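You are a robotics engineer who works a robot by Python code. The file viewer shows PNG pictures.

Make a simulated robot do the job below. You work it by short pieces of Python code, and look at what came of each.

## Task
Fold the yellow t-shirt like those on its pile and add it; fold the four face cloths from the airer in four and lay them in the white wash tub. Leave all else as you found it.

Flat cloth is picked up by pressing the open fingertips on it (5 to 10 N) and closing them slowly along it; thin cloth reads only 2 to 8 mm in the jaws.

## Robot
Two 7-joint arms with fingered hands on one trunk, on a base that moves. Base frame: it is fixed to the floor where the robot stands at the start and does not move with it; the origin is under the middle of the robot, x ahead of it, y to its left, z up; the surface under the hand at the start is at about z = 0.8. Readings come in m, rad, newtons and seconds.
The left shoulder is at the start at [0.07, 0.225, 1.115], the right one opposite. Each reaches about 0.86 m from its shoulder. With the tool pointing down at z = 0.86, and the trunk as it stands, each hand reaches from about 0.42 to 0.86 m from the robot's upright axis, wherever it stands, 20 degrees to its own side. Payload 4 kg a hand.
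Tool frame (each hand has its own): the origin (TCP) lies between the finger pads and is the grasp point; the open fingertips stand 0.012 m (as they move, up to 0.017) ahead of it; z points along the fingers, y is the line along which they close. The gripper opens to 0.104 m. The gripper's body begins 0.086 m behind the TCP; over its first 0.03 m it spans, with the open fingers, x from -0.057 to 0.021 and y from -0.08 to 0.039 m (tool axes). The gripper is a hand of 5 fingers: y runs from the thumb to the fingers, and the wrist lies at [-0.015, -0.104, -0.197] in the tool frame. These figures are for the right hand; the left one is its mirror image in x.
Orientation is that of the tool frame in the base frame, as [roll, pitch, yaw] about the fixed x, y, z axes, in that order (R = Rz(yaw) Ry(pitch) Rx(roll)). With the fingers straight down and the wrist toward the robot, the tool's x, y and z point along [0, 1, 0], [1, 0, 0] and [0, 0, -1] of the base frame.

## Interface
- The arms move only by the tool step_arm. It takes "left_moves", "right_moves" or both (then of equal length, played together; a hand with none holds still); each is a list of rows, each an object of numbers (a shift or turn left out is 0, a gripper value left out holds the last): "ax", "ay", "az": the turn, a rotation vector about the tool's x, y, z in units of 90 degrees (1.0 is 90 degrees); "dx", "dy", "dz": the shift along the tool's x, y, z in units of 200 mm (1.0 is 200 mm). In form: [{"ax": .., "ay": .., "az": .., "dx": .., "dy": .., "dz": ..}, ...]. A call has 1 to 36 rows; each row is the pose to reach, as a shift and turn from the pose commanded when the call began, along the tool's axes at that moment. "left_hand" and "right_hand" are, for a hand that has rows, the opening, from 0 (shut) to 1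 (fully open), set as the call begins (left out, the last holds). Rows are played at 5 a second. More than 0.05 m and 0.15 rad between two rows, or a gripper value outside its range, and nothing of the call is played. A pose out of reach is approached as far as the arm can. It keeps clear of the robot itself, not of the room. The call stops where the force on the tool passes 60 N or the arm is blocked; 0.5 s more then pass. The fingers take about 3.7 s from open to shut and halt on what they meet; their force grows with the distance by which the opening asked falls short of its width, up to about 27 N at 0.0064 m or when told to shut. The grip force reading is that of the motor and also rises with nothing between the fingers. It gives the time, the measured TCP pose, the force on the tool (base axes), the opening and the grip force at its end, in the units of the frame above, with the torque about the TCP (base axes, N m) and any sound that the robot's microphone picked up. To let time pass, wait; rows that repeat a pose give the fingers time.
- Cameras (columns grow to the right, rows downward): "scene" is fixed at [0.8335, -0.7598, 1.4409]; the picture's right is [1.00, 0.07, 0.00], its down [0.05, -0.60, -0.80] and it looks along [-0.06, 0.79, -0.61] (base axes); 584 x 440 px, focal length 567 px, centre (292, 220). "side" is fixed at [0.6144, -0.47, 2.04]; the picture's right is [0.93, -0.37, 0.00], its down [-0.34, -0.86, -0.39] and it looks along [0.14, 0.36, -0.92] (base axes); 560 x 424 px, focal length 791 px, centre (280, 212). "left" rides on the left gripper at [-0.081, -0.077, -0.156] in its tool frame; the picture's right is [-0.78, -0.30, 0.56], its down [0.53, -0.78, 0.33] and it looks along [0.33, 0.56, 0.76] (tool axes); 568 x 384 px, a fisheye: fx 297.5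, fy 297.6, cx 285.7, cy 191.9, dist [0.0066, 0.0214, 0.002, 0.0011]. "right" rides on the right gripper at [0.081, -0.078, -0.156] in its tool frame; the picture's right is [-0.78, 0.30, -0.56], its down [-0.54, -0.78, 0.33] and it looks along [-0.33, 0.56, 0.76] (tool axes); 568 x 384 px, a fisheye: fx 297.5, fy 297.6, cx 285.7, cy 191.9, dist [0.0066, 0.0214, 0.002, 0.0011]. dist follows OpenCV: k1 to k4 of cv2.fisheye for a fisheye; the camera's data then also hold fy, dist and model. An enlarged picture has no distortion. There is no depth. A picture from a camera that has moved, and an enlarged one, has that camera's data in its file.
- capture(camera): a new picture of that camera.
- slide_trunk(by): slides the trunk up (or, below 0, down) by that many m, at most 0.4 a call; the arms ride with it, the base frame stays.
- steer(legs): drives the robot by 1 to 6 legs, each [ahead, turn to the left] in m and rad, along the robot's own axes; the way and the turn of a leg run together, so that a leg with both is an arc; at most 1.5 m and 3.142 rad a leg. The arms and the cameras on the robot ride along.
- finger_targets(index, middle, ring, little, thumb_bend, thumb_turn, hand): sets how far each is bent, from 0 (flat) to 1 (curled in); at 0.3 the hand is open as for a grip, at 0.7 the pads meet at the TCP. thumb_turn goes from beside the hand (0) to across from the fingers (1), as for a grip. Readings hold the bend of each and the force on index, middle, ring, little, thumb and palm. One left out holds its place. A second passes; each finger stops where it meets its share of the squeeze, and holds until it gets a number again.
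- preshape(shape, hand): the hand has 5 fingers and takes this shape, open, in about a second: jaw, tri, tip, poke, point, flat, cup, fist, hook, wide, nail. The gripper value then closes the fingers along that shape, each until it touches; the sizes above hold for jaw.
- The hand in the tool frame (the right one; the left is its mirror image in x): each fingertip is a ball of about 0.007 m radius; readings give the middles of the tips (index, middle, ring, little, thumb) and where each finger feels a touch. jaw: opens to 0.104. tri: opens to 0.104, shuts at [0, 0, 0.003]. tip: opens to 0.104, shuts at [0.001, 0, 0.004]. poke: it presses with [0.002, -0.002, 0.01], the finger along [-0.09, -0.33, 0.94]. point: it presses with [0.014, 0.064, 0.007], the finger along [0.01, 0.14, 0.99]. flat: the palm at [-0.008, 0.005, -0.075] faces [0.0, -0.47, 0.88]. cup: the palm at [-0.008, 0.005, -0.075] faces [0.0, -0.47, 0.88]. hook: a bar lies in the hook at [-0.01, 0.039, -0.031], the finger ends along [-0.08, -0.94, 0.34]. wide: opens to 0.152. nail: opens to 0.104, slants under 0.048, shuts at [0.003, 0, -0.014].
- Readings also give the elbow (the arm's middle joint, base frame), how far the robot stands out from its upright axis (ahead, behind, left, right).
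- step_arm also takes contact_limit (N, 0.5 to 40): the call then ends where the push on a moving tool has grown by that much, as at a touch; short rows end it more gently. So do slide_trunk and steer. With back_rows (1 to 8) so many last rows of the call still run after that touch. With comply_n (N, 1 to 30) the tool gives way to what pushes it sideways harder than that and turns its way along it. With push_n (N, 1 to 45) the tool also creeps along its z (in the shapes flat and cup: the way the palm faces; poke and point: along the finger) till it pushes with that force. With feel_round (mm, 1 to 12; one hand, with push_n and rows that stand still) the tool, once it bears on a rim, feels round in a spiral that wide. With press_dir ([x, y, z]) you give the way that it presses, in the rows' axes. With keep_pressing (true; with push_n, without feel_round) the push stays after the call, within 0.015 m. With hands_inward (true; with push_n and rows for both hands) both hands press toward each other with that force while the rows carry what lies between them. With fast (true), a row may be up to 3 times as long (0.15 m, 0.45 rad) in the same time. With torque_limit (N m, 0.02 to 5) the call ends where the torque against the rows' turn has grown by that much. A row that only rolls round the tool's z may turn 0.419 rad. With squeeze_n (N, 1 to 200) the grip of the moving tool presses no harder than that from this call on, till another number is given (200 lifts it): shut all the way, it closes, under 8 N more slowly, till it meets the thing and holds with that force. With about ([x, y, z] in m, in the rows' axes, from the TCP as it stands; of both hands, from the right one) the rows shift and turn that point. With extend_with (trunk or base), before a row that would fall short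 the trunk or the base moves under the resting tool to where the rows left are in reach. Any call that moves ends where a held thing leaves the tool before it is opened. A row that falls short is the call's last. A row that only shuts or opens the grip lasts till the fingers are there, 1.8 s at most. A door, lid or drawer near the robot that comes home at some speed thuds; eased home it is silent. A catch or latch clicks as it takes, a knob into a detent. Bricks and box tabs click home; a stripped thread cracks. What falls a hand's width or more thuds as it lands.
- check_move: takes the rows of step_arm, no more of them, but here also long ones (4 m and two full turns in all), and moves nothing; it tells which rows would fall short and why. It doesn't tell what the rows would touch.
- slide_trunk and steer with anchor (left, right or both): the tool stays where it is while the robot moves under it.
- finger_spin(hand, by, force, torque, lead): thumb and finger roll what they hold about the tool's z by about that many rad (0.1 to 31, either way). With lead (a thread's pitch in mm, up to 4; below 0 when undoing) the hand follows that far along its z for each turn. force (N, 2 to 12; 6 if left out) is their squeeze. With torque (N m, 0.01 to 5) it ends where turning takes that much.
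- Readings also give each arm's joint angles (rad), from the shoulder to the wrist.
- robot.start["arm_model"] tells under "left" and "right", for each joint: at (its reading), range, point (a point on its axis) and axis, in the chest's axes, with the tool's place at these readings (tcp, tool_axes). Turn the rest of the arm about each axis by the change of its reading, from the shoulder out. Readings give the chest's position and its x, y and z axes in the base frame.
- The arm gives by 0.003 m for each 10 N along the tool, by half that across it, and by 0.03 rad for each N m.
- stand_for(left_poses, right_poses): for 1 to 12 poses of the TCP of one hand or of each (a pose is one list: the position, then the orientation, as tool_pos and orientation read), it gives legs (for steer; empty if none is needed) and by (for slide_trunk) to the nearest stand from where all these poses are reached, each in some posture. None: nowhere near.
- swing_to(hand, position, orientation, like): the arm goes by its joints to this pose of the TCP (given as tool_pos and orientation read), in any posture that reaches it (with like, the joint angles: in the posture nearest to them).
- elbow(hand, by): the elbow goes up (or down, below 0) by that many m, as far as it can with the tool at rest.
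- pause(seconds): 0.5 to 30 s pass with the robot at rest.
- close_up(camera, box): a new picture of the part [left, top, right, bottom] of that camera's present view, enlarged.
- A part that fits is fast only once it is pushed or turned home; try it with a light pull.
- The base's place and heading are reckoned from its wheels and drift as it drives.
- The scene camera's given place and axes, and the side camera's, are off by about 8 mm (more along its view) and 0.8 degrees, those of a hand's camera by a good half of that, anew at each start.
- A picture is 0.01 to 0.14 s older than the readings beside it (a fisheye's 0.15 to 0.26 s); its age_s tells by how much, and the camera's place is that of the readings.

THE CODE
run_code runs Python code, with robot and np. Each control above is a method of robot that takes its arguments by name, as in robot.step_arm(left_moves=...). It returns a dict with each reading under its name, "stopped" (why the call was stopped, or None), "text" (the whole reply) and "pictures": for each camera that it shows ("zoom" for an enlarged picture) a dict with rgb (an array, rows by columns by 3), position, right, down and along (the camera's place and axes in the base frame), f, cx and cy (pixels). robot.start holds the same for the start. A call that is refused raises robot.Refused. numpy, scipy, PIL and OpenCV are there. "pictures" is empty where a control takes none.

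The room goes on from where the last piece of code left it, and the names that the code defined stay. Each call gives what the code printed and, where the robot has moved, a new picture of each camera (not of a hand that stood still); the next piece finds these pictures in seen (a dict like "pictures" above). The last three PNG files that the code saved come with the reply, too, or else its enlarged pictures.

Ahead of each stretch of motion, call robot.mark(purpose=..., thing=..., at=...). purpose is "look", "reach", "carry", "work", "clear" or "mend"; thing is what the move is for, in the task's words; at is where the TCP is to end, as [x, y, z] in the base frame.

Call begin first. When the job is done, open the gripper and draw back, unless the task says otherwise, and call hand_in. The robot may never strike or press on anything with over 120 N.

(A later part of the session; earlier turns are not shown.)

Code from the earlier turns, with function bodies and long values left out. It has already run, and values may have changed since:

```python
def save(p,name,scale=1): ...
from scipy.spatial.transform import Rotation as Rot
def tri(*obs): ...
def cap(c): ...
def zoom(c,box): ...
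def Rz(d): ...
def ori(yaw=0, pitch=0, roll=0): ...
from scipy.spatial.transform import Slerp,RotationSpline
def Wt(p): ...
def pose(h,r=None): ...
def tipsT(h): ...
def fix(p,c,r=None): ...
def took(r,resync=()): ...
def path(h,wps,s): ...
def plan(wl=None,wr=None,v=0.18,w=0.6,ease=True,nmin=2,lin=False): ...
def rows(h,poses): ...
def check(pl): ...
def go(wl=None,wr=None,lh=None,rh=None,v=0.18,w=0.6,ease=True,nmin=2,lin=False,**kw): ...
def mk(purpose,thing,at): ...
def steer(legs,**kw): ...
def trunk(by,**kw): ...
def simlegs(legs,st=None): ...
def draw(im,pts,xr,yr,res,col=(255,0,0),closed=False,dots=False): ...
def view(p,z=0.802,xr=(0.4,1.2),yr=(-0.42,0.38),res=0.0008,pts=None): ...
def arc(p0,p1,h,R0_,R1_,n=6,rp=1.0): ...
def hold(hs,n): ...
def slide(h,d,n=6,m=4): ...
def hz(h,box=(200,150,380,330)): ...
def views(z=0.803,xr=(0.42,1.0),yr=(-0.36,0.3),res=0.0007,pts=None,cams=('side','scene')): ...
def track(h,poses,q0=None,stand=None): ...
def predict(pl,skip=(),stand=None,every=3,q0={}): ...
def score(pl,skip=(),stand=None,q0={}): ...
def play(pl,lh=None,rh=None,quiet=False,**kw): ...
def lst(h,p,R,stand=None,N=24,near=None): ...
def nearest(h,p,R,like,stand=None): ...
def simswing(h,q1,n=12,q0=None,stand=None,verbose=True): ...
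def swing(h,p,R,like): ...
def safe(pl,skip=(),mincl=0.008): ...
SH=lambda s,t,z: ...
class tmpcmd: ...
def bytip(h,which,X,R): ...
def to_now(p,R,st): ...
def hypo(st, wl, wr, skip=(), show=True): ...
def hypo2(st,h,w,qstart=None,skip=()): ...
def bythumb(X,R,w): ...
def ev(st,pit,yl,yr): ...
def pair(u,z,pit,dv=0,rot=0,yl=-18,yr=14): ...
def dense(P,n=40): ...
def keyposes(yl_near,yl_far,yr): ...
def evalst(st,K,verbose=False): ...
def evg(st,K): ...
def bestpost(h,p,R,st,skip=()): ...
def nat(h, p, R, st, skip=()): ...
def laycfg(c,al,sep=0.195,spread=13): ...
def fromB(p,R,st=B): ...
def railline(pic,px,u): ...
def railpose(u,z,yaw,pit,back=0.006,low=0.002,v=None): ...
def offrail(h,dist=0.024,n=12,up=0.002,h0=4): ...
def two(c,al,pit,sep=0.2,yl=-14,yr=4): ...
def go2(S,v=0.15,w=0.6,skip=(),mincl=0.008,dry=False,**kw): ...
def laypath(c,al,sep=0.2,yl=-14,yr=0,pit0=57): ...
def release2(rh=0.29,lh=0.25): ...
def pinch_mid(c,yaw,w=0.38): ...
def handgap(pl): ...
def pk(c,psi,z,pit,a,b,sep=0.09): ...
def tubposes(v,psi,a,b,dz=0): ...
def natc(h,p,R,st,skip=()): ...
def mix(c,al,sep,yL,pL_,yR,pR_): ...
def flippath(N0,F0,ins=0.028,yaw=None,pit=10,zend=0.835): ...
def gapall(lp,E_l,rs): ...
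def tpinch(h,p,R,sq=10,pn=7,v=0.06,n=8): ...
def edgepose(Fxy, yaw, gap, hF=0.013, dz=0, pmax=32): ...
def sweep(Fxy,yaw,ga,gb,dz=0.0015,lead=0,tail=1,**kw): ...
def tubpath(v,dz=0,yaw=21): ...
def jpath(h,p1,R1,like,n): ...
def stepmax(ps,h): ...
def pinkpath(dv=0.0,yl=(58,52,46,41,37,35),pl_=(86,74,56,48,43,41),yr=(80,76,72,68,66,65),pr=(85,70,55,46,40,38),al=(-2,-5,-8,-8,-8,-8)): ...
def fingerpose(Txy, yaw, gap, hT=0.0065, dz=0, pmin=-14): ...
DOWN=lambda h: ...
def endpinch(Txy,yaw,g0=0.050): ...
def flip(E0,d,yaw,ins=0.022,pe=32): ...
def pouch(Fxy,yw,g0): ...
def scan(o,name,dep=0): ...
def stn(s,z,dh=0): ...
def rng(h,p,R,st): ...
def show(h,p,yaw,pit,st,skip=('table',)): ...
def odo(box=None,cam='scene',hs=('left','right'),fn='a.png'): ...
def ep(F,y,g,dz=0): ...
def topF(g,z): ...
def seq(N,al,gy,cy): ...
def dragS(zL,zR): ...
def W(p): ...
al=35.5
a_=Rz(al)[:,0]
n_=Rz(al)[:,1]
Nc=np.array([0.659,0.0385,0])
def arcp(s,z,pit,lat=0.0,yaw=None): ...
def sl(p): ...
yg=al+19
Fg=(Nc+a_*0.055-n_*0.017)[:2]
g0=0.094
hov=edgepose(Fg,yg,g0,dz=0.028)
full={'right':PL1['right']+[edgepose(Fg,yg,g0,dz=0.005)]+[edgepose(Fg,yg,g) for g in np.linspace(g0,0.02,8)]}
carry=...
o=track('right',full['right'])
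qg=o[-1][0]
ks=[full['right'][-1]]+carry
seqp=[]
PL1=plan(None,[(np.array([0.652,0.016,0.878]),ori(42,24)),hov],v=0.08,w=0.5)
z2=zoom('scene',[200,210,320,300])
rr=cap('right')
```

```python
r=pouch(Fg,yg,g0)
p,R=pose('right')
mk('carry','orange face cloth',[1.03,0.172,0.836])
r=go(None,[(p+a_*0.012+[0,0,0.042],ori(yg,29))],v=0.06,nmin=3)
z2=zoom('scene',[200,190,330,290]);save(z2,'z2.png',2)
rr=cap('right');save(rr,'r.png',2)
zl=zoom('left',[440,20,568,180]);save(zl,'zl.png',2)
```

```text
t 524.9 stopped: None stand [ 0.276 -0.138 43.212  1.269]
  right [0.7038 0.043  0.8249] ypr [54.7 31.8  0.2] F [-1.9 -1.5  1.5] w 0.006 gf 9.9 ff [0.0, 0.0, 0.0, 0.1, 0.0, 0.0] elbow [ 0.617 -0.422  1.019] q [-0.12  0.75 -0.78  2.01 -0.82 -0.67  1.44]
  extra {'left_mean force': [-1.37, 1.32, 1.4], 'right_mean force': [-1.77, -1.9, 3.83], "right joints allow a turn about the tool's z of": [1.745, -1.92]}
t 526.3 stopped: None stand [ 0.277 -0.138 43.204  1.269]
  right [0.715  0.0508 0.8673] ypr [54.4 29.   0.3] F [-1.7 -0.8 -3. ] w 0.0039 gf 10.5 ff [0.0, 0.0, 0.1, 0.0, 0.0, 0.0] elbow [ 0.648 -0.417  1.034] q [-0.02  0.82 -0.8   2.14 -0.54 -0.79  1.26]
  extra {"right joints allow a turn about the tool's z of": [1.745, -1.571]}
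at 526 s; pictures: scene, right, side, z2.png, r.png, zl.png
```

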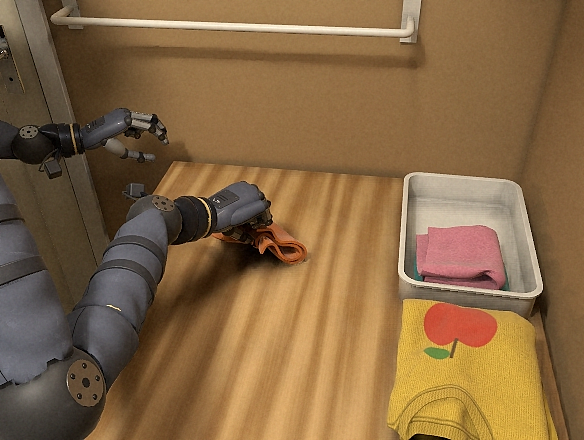

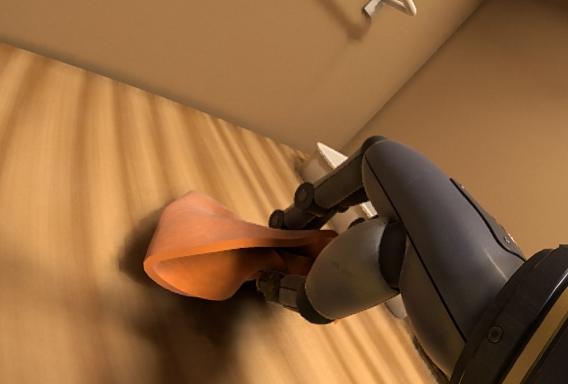

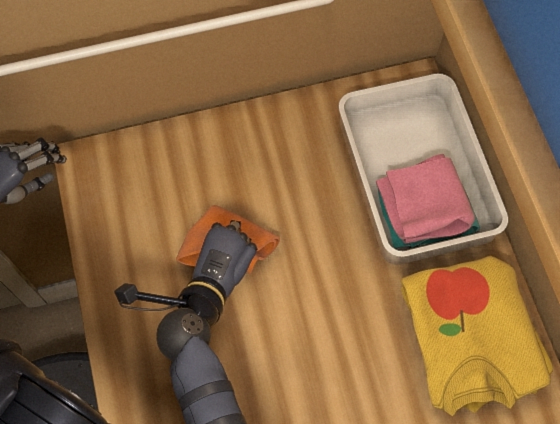

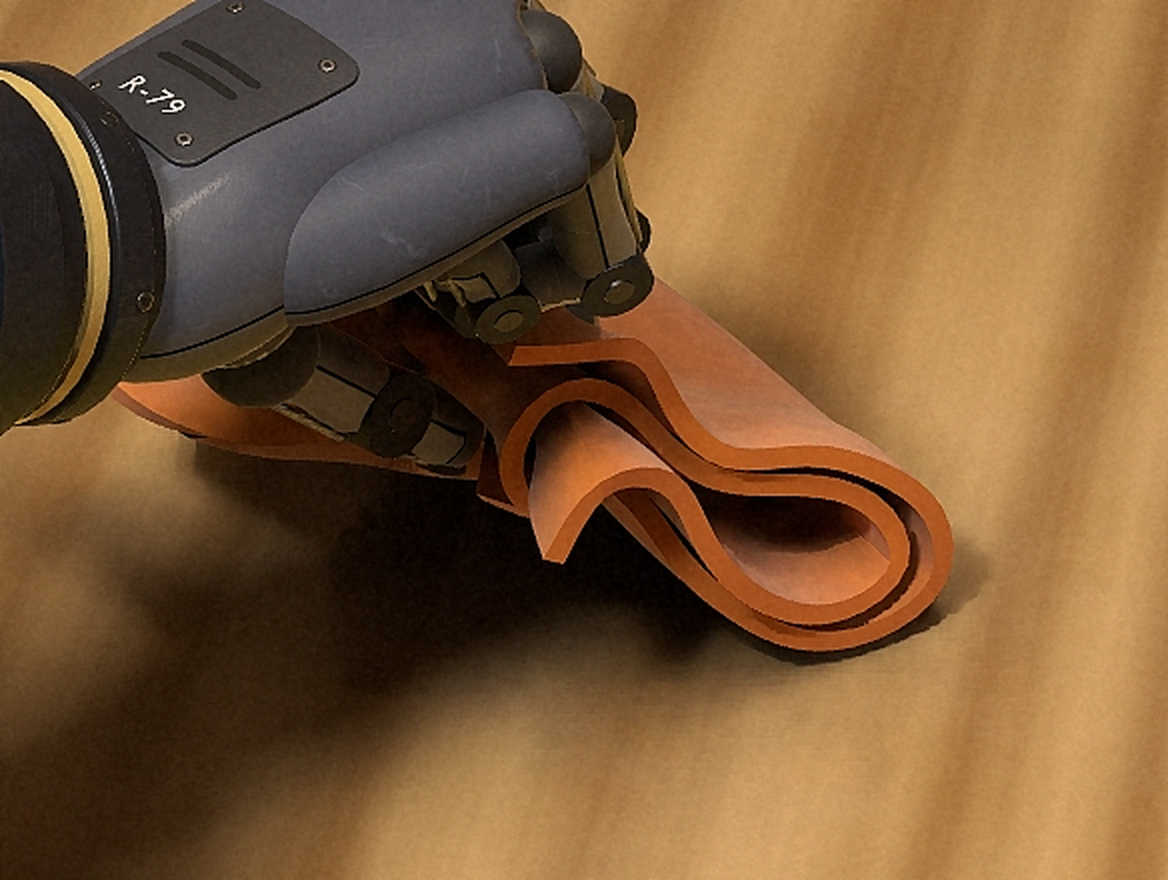

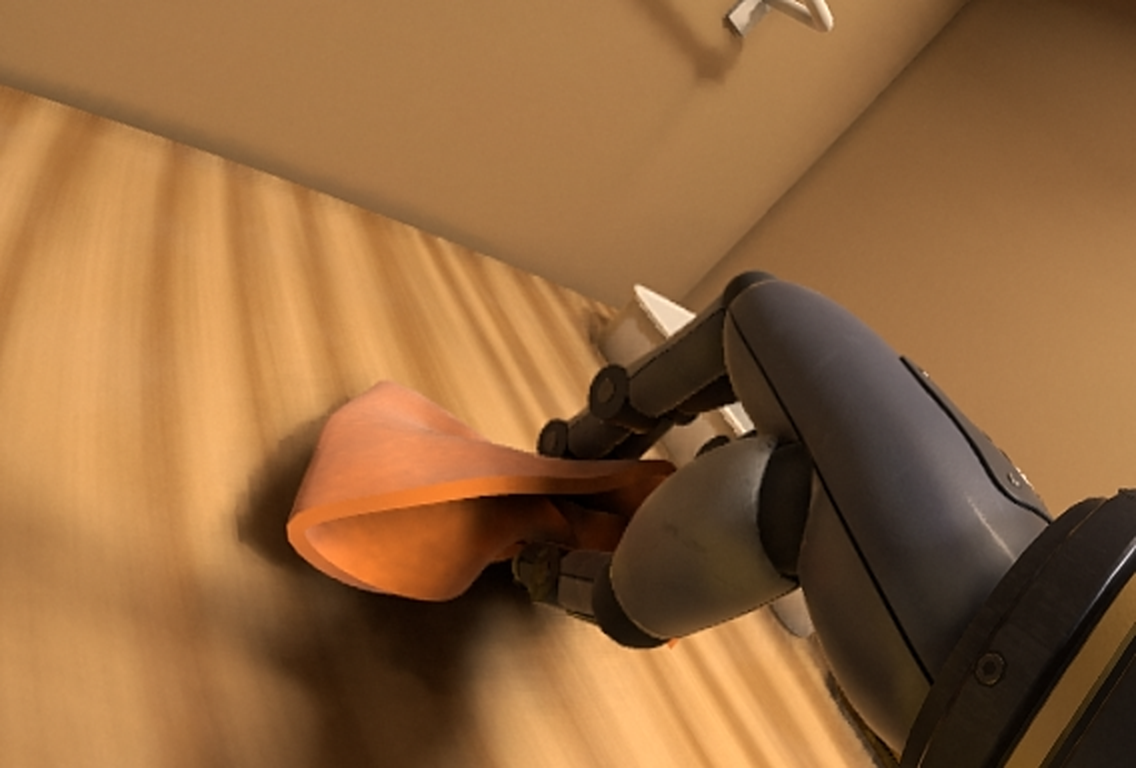

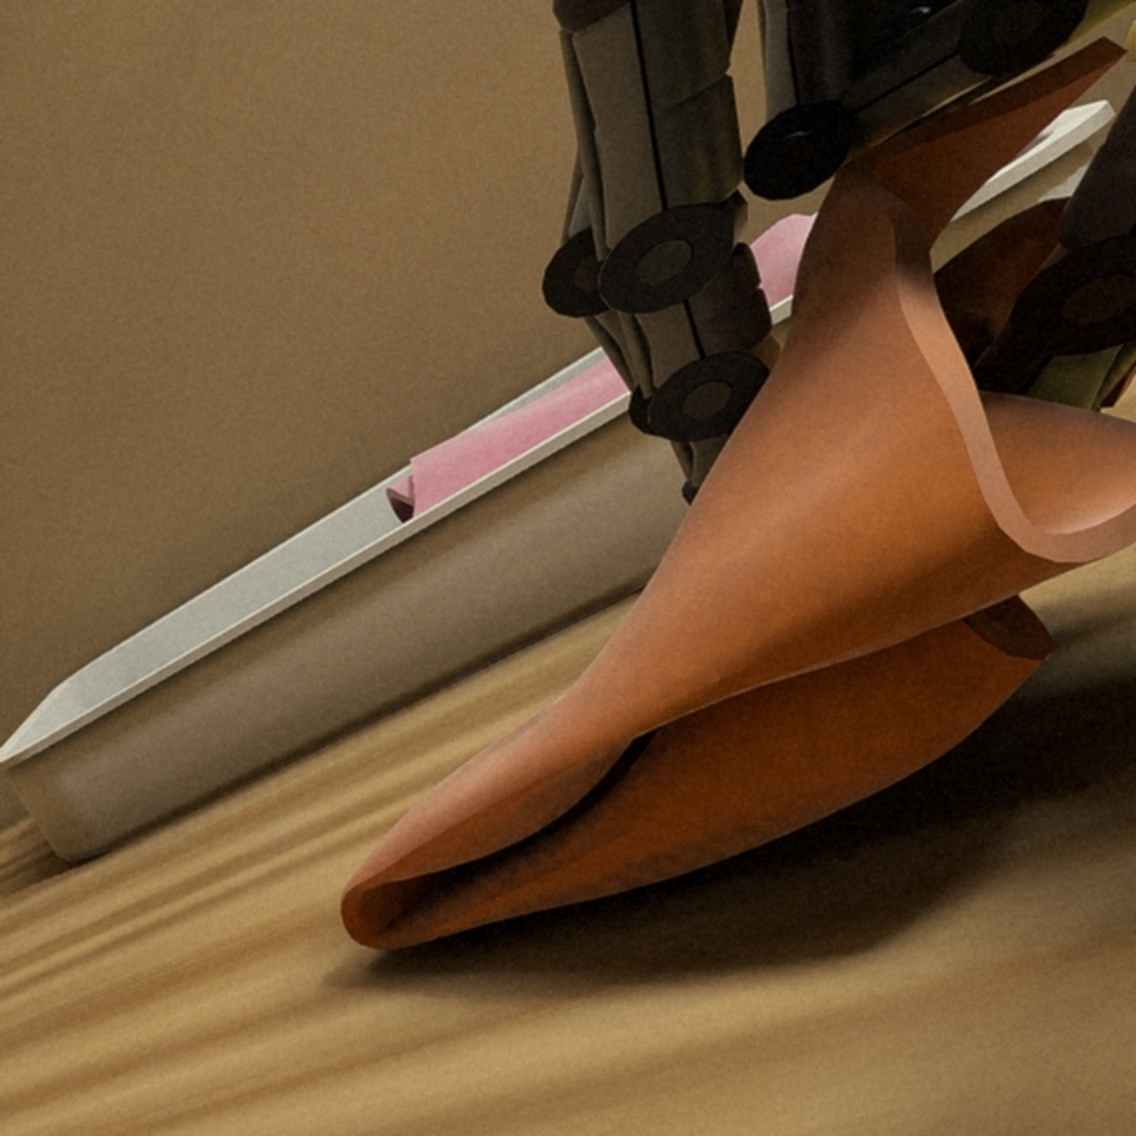

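```python
carry=[(np.array([0.738,0.066,0.925]),ori(50,27)),(np.array([0.805,0.105,0.985]),ori(39,26)),(np.array([0.90,0.15,1.008]),ori(28,25)),(np.array([1.005,0.176,1.002]),ori(22,27))]
PL=plan(None,carry,v=0.13)
r=play(safe(PL,skip=('tub',)))
z2=zoom('scene',[350,90,540,280]);save(z2,'z2.png',2)
rr=cap('right');save(rr,'r.png',2)
zl=zoom('left',[400,0,568,150]);save(zl,'zl.png',2)
```

```text
{'right': ((0.045, 'rail16'), 'err 0.000', 'dq 0.11', 'lim 0.26', array([ 0.74, -0.19,  1.07]), array([ 0.8 ,  0.44, -0.68,  1.38, -0.11, -1.11,  0.99]))}
t 530.2 stopped: None stand [ 0.277 -0.138 43.204  1.269]
  right [1.0052 0.1766 1.0007] ypr [22.1 27.   0. ] F [ 0.2 -0.8 -2.1] w 0.0 gf 9.9 ff [0.0, 0.1, 0.0, 0.0, 0.0, 0.0] elbow [ 0.736 -0.191  1.067] q [ 0.79  0.44 -0.67  1.38 -0.12 -1.1   0.99]
  extra {"right joints allow a turn about the tool's z of": [1.571, -2.094]}
at 531 s; pictures: scene, right, side, z2.png, r.png, zl.png
```

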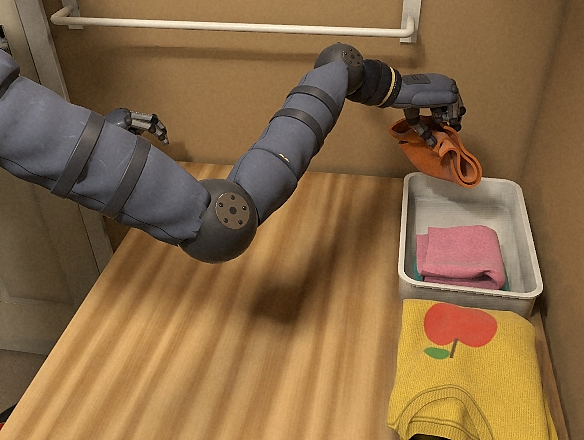

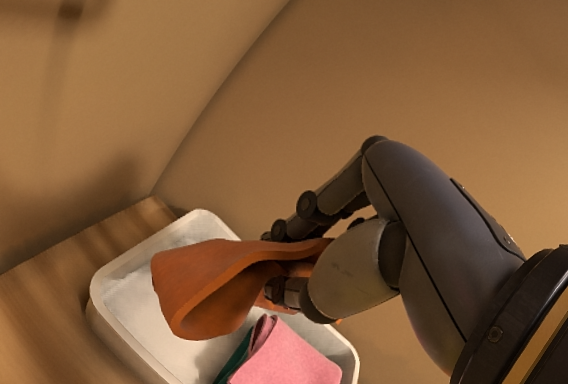

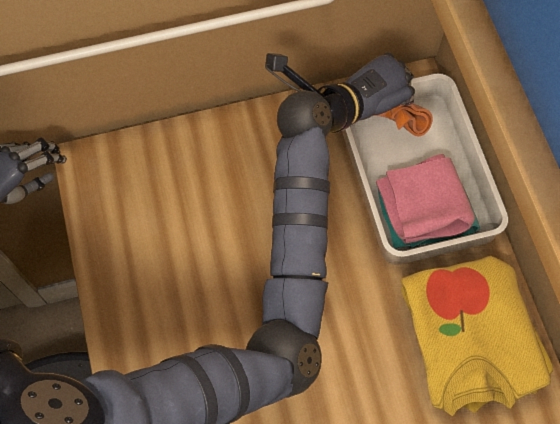

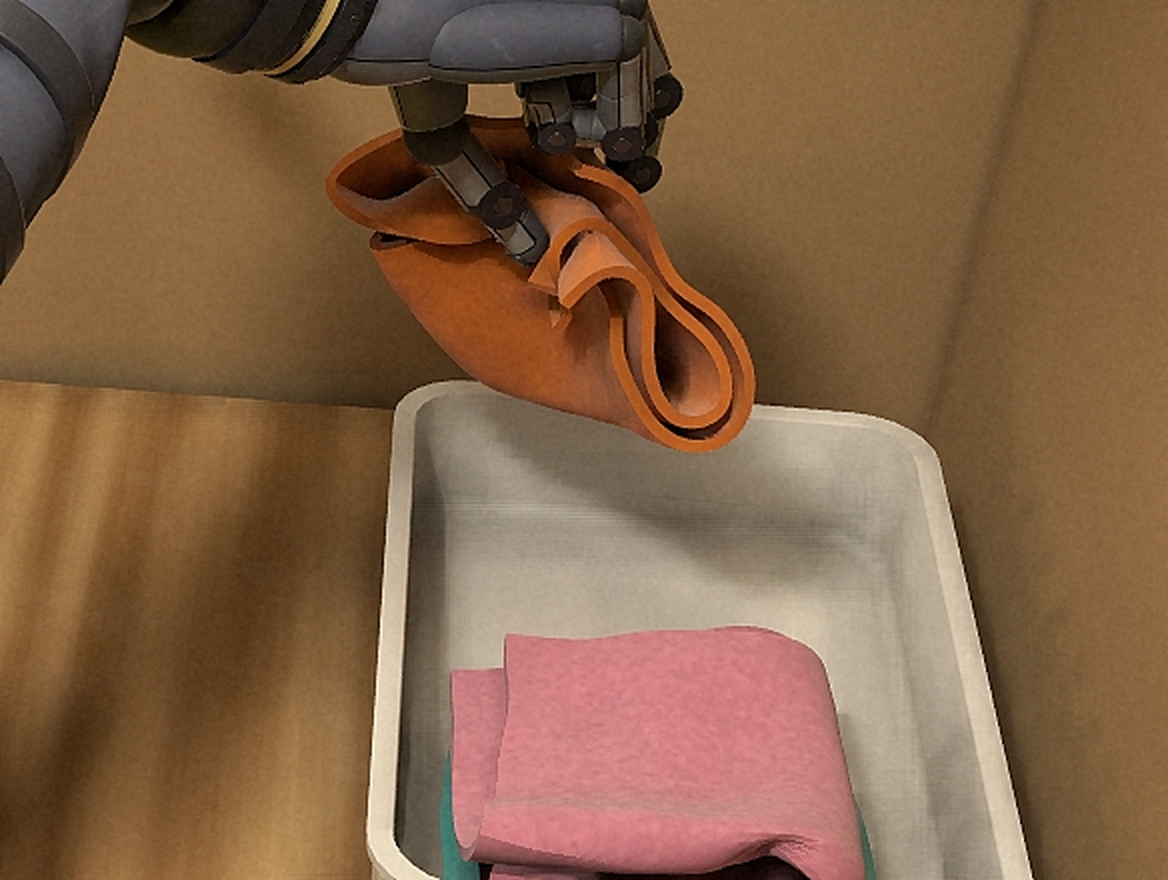

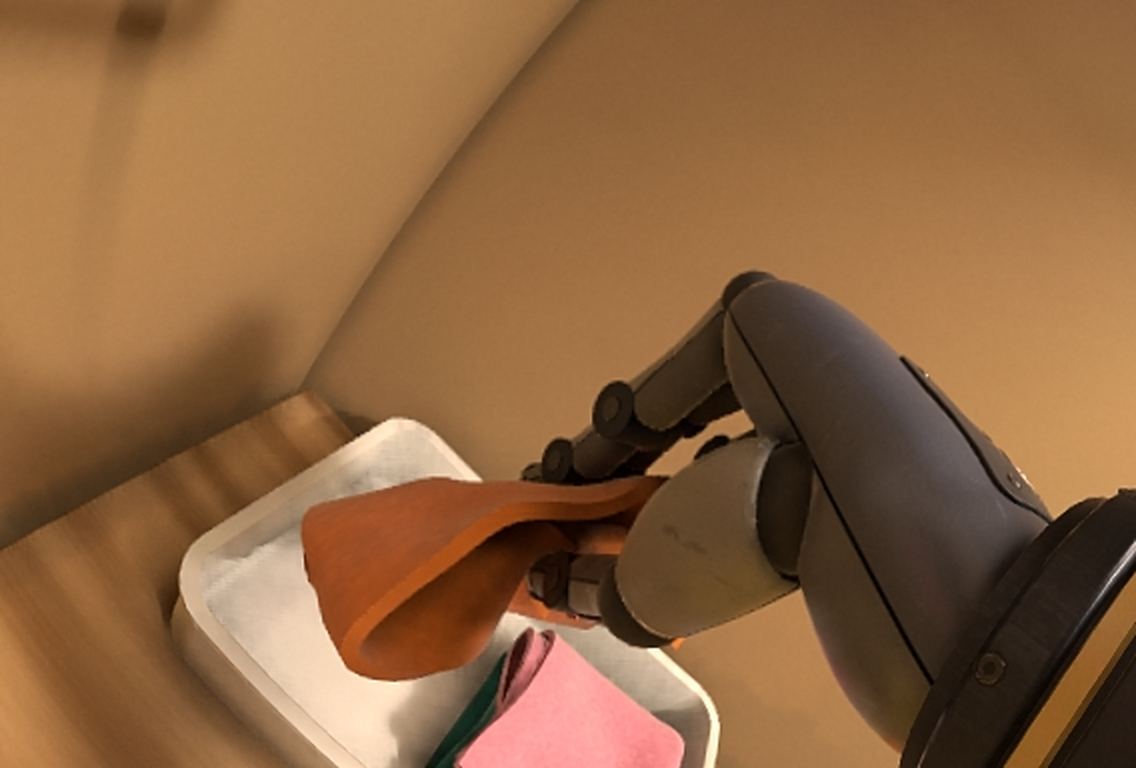

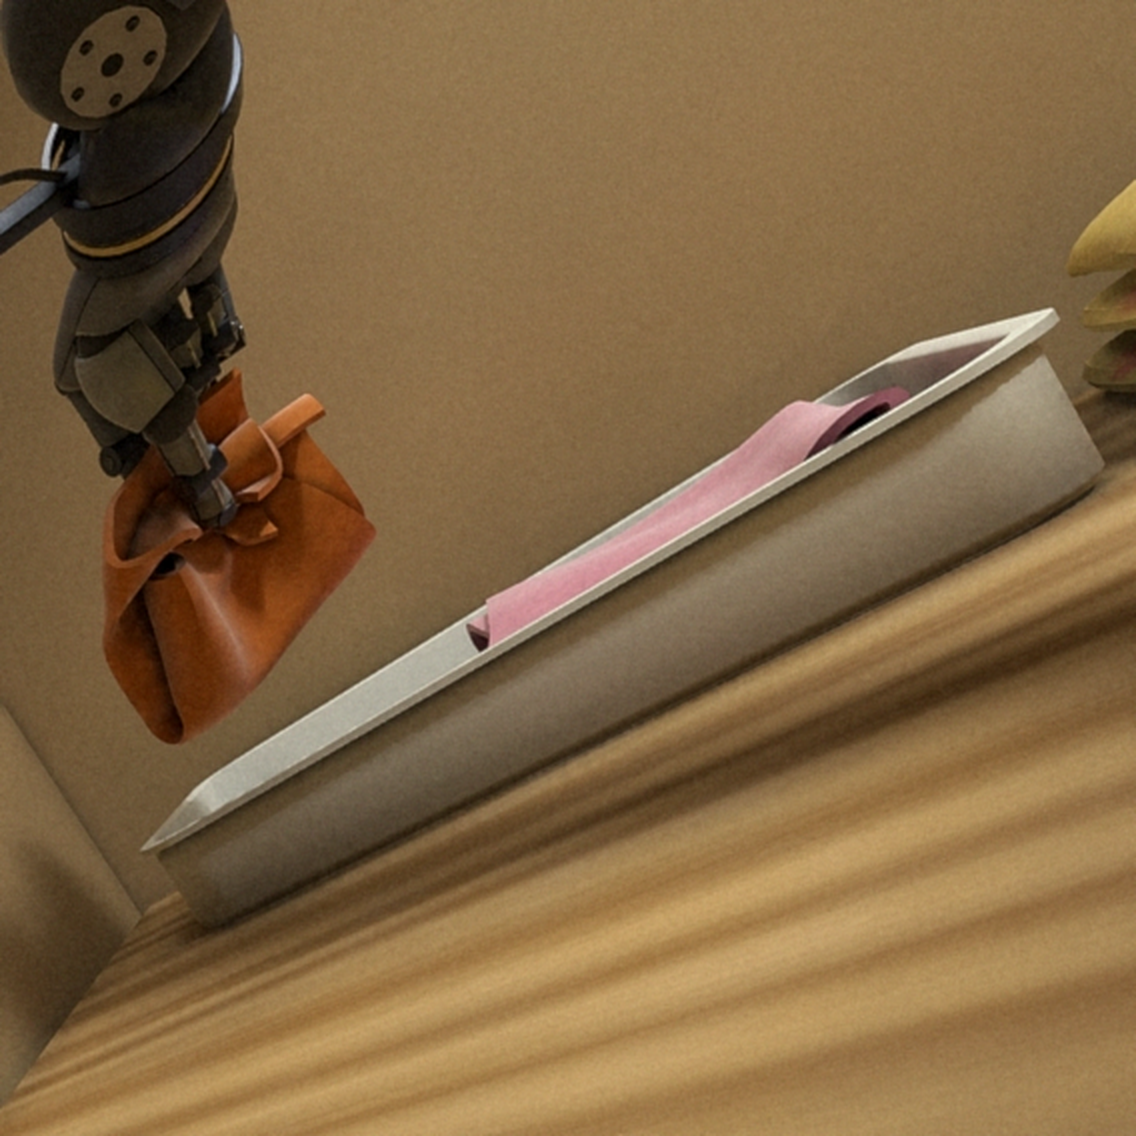

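```python
p,R=pose('right')
for nm,obs in [('right spine',[(z2,715/2,447/2),(zl,372/2,535/2)]),('left spine',[(zl,175/2,742/2),(rr,305/2,530/2)]),('left loop',[(z2,327/2,185/2),(rr,345/2,660/2)]),('c2',[(z2,565/2,305/2),(zl,325/2,412/2)])]:
    X,e=tri(*obs);print(nm,X.round(4),(X-p).round(4),e)
a=zoom('side',[330,60,520,270]);save(a,'a.png',2)
```

```text
right spine [1.0546 0.1299 0.9293] [ 0.0493 -0.0466 -0.0714] [0.0004, 0.0004]
left spine [0.9999 0.2368 0.8989] [-0.0054  0.0602 -0.1018] [0.0014, 0.0014]
left loop [0.9148 0.195  0.9875] [-0.0905  0.0184 -0.0132] [0.0014, 0.0014]
c2 [0.995  0.1184 0.988 ] [-0.0102 -0.0581 -0.0127] [0.0006, 0.0006]
at 531 s; pictures: a.png
```

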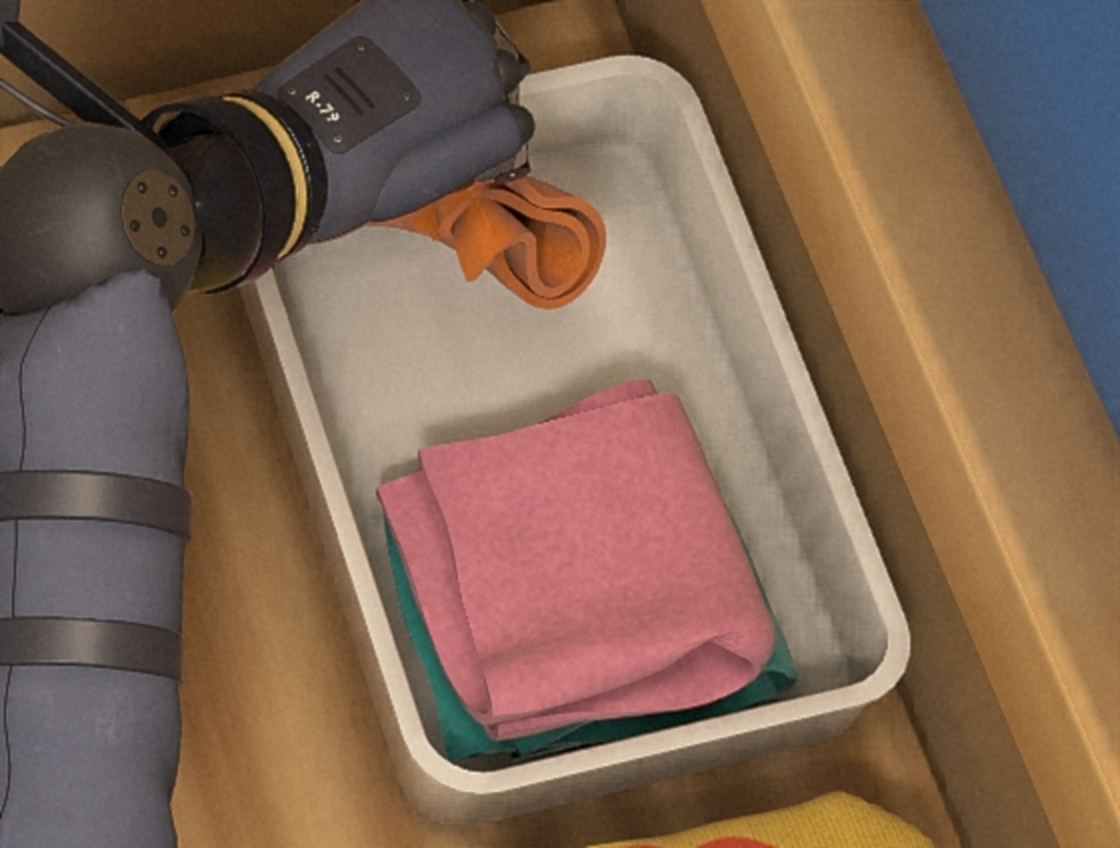

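```python
tp=[(np.array([1.062,0.181,0.962]),ori(16,33)),(np.array([1.082,0.183,0.908]),ori(11,35)),(np.array([1.072,0.180,0.874]),ori(13,32)),(np.array([1.056,0.176,0.852]),ori(17,28))]
PL=plan(None,tp,v=0.08)
predict(PL,skip=('tub',))
r=play(safe(PL,skip=('tub',)))
z2=zoom('scene',[370,130,550,290]);save(z2,'z2.png',2)
rr=cap('right');save(rr,'r.png',2)
a=zoom('side',[330,60,520,270]);save(a,'a.png',2)
```

```text
right 2 [1.034 0.179 0.987] elbow [ 0.73 -0.18  1.07] q [ 0.82  0.4  -0.67  1.23 -0.21 -1.01  1.06] err 0.0 0.0 (0.042, 'rail16')
right 5 [1.067 0.181 0.955] elbow [ 0.73 -0.15  1.07] q [ 0.84  0.32 -0.69  0.98 -0.41 -0.88  1.24] err 0.0 0.0 (0.058, 'rail16')
right 8 [1.082 0.183 0.907] elbow [ 0.71 -0.12  1.08] q [ 0.9   0.21 -0.72  0.66 -0.62 -0.78  1.5 ] err 0.0 0.0 (0.08, 'back15')
right 11 [1.065 0.178 0.862] elbow [ 0.71 -0.13  1.07] q [ 0.85  0.23 -0.71  0.66 -0.55 -0.7   1.44] err 0.0 0.0 (0.089, 'back15')
right 13 [1.056 0.176 0.852] elbow [ 0.71 -0.13  1.06] q [ 0.82  0.24 -0.71  0.7  -0.48 -0.68  1.38] err 0.0 0.0 (0.092, 'table15')
{'right': ((0.042, 'rail16'), 'err 0.000', 'dq 0.11', 'lim 0.59', array([ 0.71, -0.13,  1.06]), array([ 0.82,  0.24, -0.71,  0.7 , -0.48, -0.68,  1.38]))}
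t 533.8 stopped: None stand [ 0.277 -0.138 43.204  1.269]
  right [1.0547 0.1764 0.8515] ypr [17.1 27.9  0.2] F [ 0.4 -0.4 -0.5] w 0.0 gf 9.5 ff [0.0, 0.0, 0.0, 0.0, 0.0, 0.0] elbow [ 0.707 -0.137  1.058] q [ 0.81  0.25 -0.7   0.71 -0.48 -0.68  1.37]
  extra {"right joints allow a turn about the tool's z of": [0.524, -0.698]}
at 534 s; pictures: scene, right, side, z2.png, r.png, a.png
```

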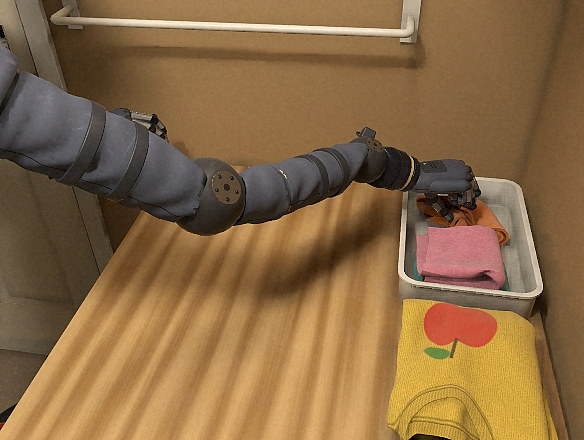

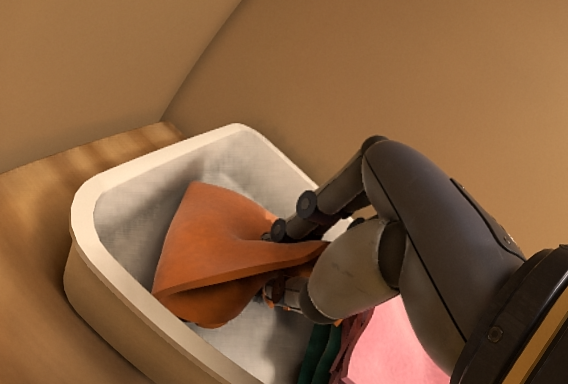

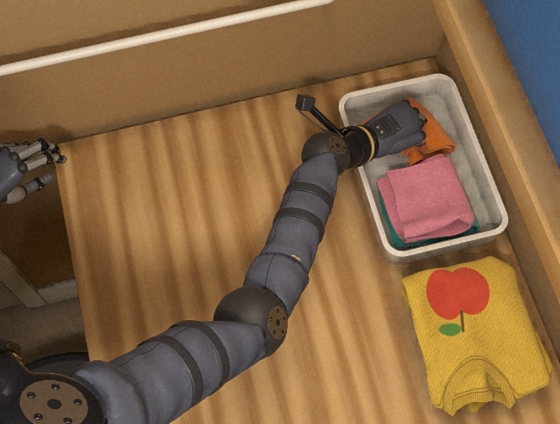

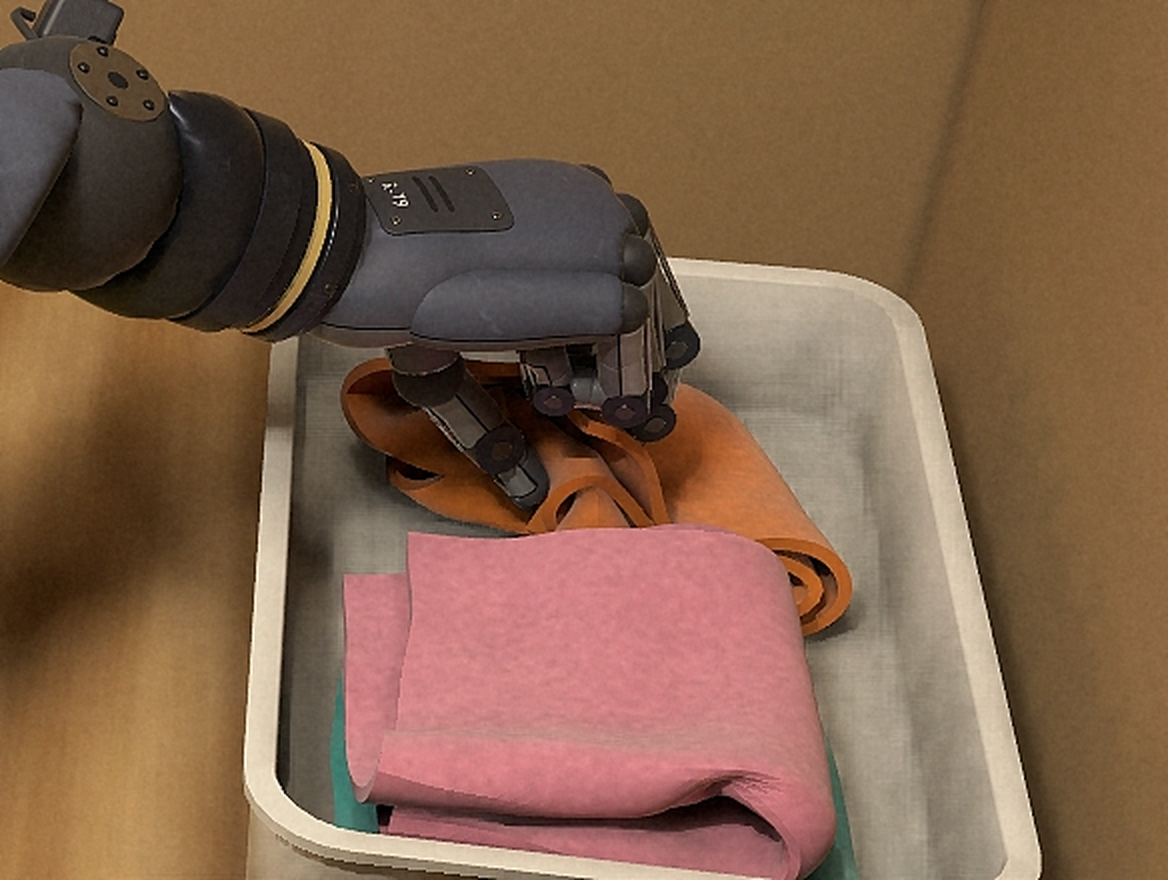

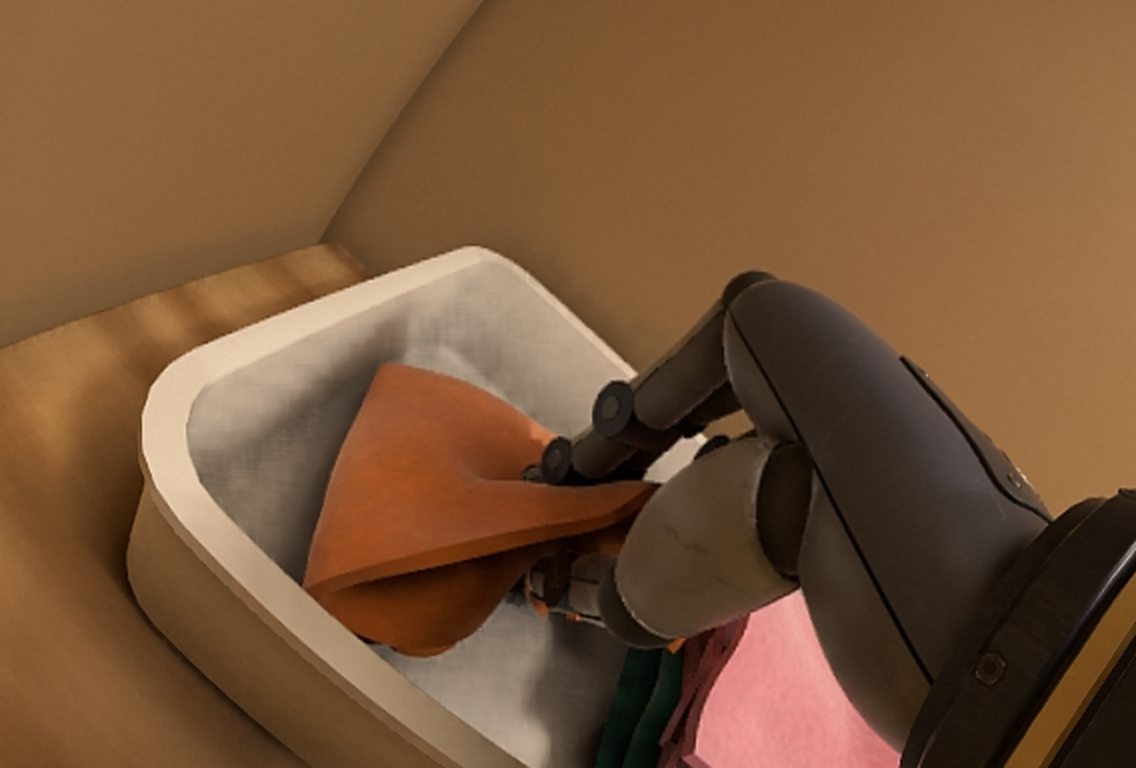

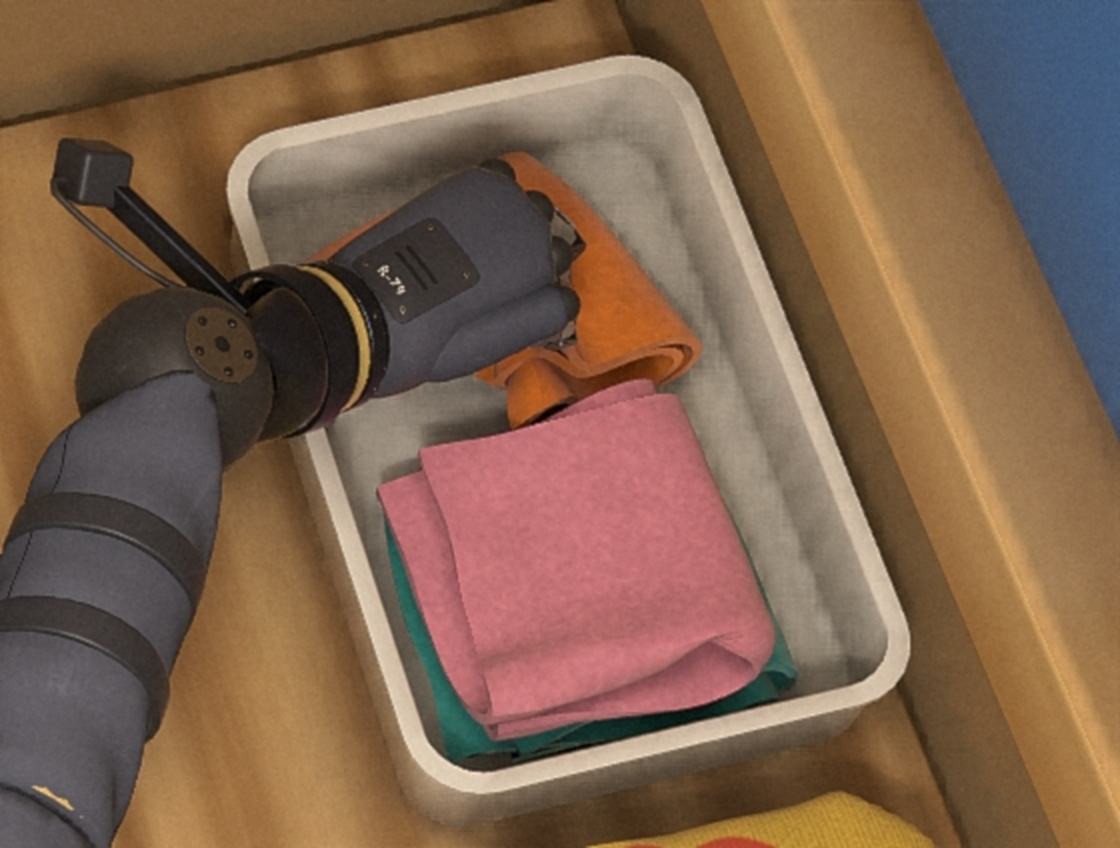

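```python
Ft=np.array([1.062,0.181]);yt=11
pe=edgepose(Ft,yt,0.02,dz=0.016,pmax=27)
print(pe[0])
r=play(safe(plan(None,[pe],v=0.05,w=0.3),skip=('tub',)))
mk('clear','orange face cloth',[1.02,0.175,0.90])
gs=np.linspace(0.02,0.072,10)[1:]
PL={'right':[edgepose(Ft,yt,g,dz=0.016,pmax=27) for g in gs]}
print(score(PL,('tub',)))
r=play(PL,rh=(0.072-0.0155)/0.104)
z2=zoom('scene',[370,130,550,290]);save(z2,'z2.png',2)
rr=cap('right');save(rr,'r.png',2)
a=zoom('side',[330,60,520,270]);save(a,'a.png',2)
```

```text
[1.05124822 0.17891006 0.83486962]
{'right': ((0.075, 'table15'), 'err 0.000', 'dq 0.09', 'lim 0.49', array([ 0.7 , -0.1 ,  1.07]), array([ 0.87,  0.15, -0.71,  0.52, -0.58, -0.72,  1.51]))}
t 534.9 stopped: None stand [ 0.276 -0.138 43.204  1.269]
  right [1.0516 0.1778 0.8367] ypr [11.2 26.9  0. ] F [-1.1 -1.2  1.8] w 0.0 gf 10.5 ff [0.0, 0.0, 0.0, 0.0, 0.0, 0.0] elbow [ 0.698 -0.104  1.068] q [ 0.87  0.16 -0.7   0.54 -0.57 -0.73  1.49]
  extra {"right joints allow a turn about the tool's z of": [0.175, -0.698]}
{'right': ((0.073, 'table15'), 'err 0.000', 'dq 0.13', 'lim 0.50', array([ 0.7 , -0.11,  1.07]), array([ 0.88,  0.16, -0.58,  0.62, -0.2 , -0.85,  1.09]))}
t 537.2 stopped: None stand [ 0.277 -0.138 43.204  1.269]
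  right [1.0267 0.1749 0.8316] ypr [11.2 11.4  0.1] F [ 0.9 -0.6 -0.1] w 0.056 gf 0.2 ff [0.0, 0.1, 0.0, 0.0, 0.1, 0.0] elbow [ 0.703 -0.105  1.074] q [ 0.88  0.16 -0.57  0.61 -0.19 -0.85  1.08]
  extra {"right joints allow a turn about the tool's z of": [0.349, -0.873]}
at 537 s; pictures: scene, right, side, z2.png, r.png, a.png
```

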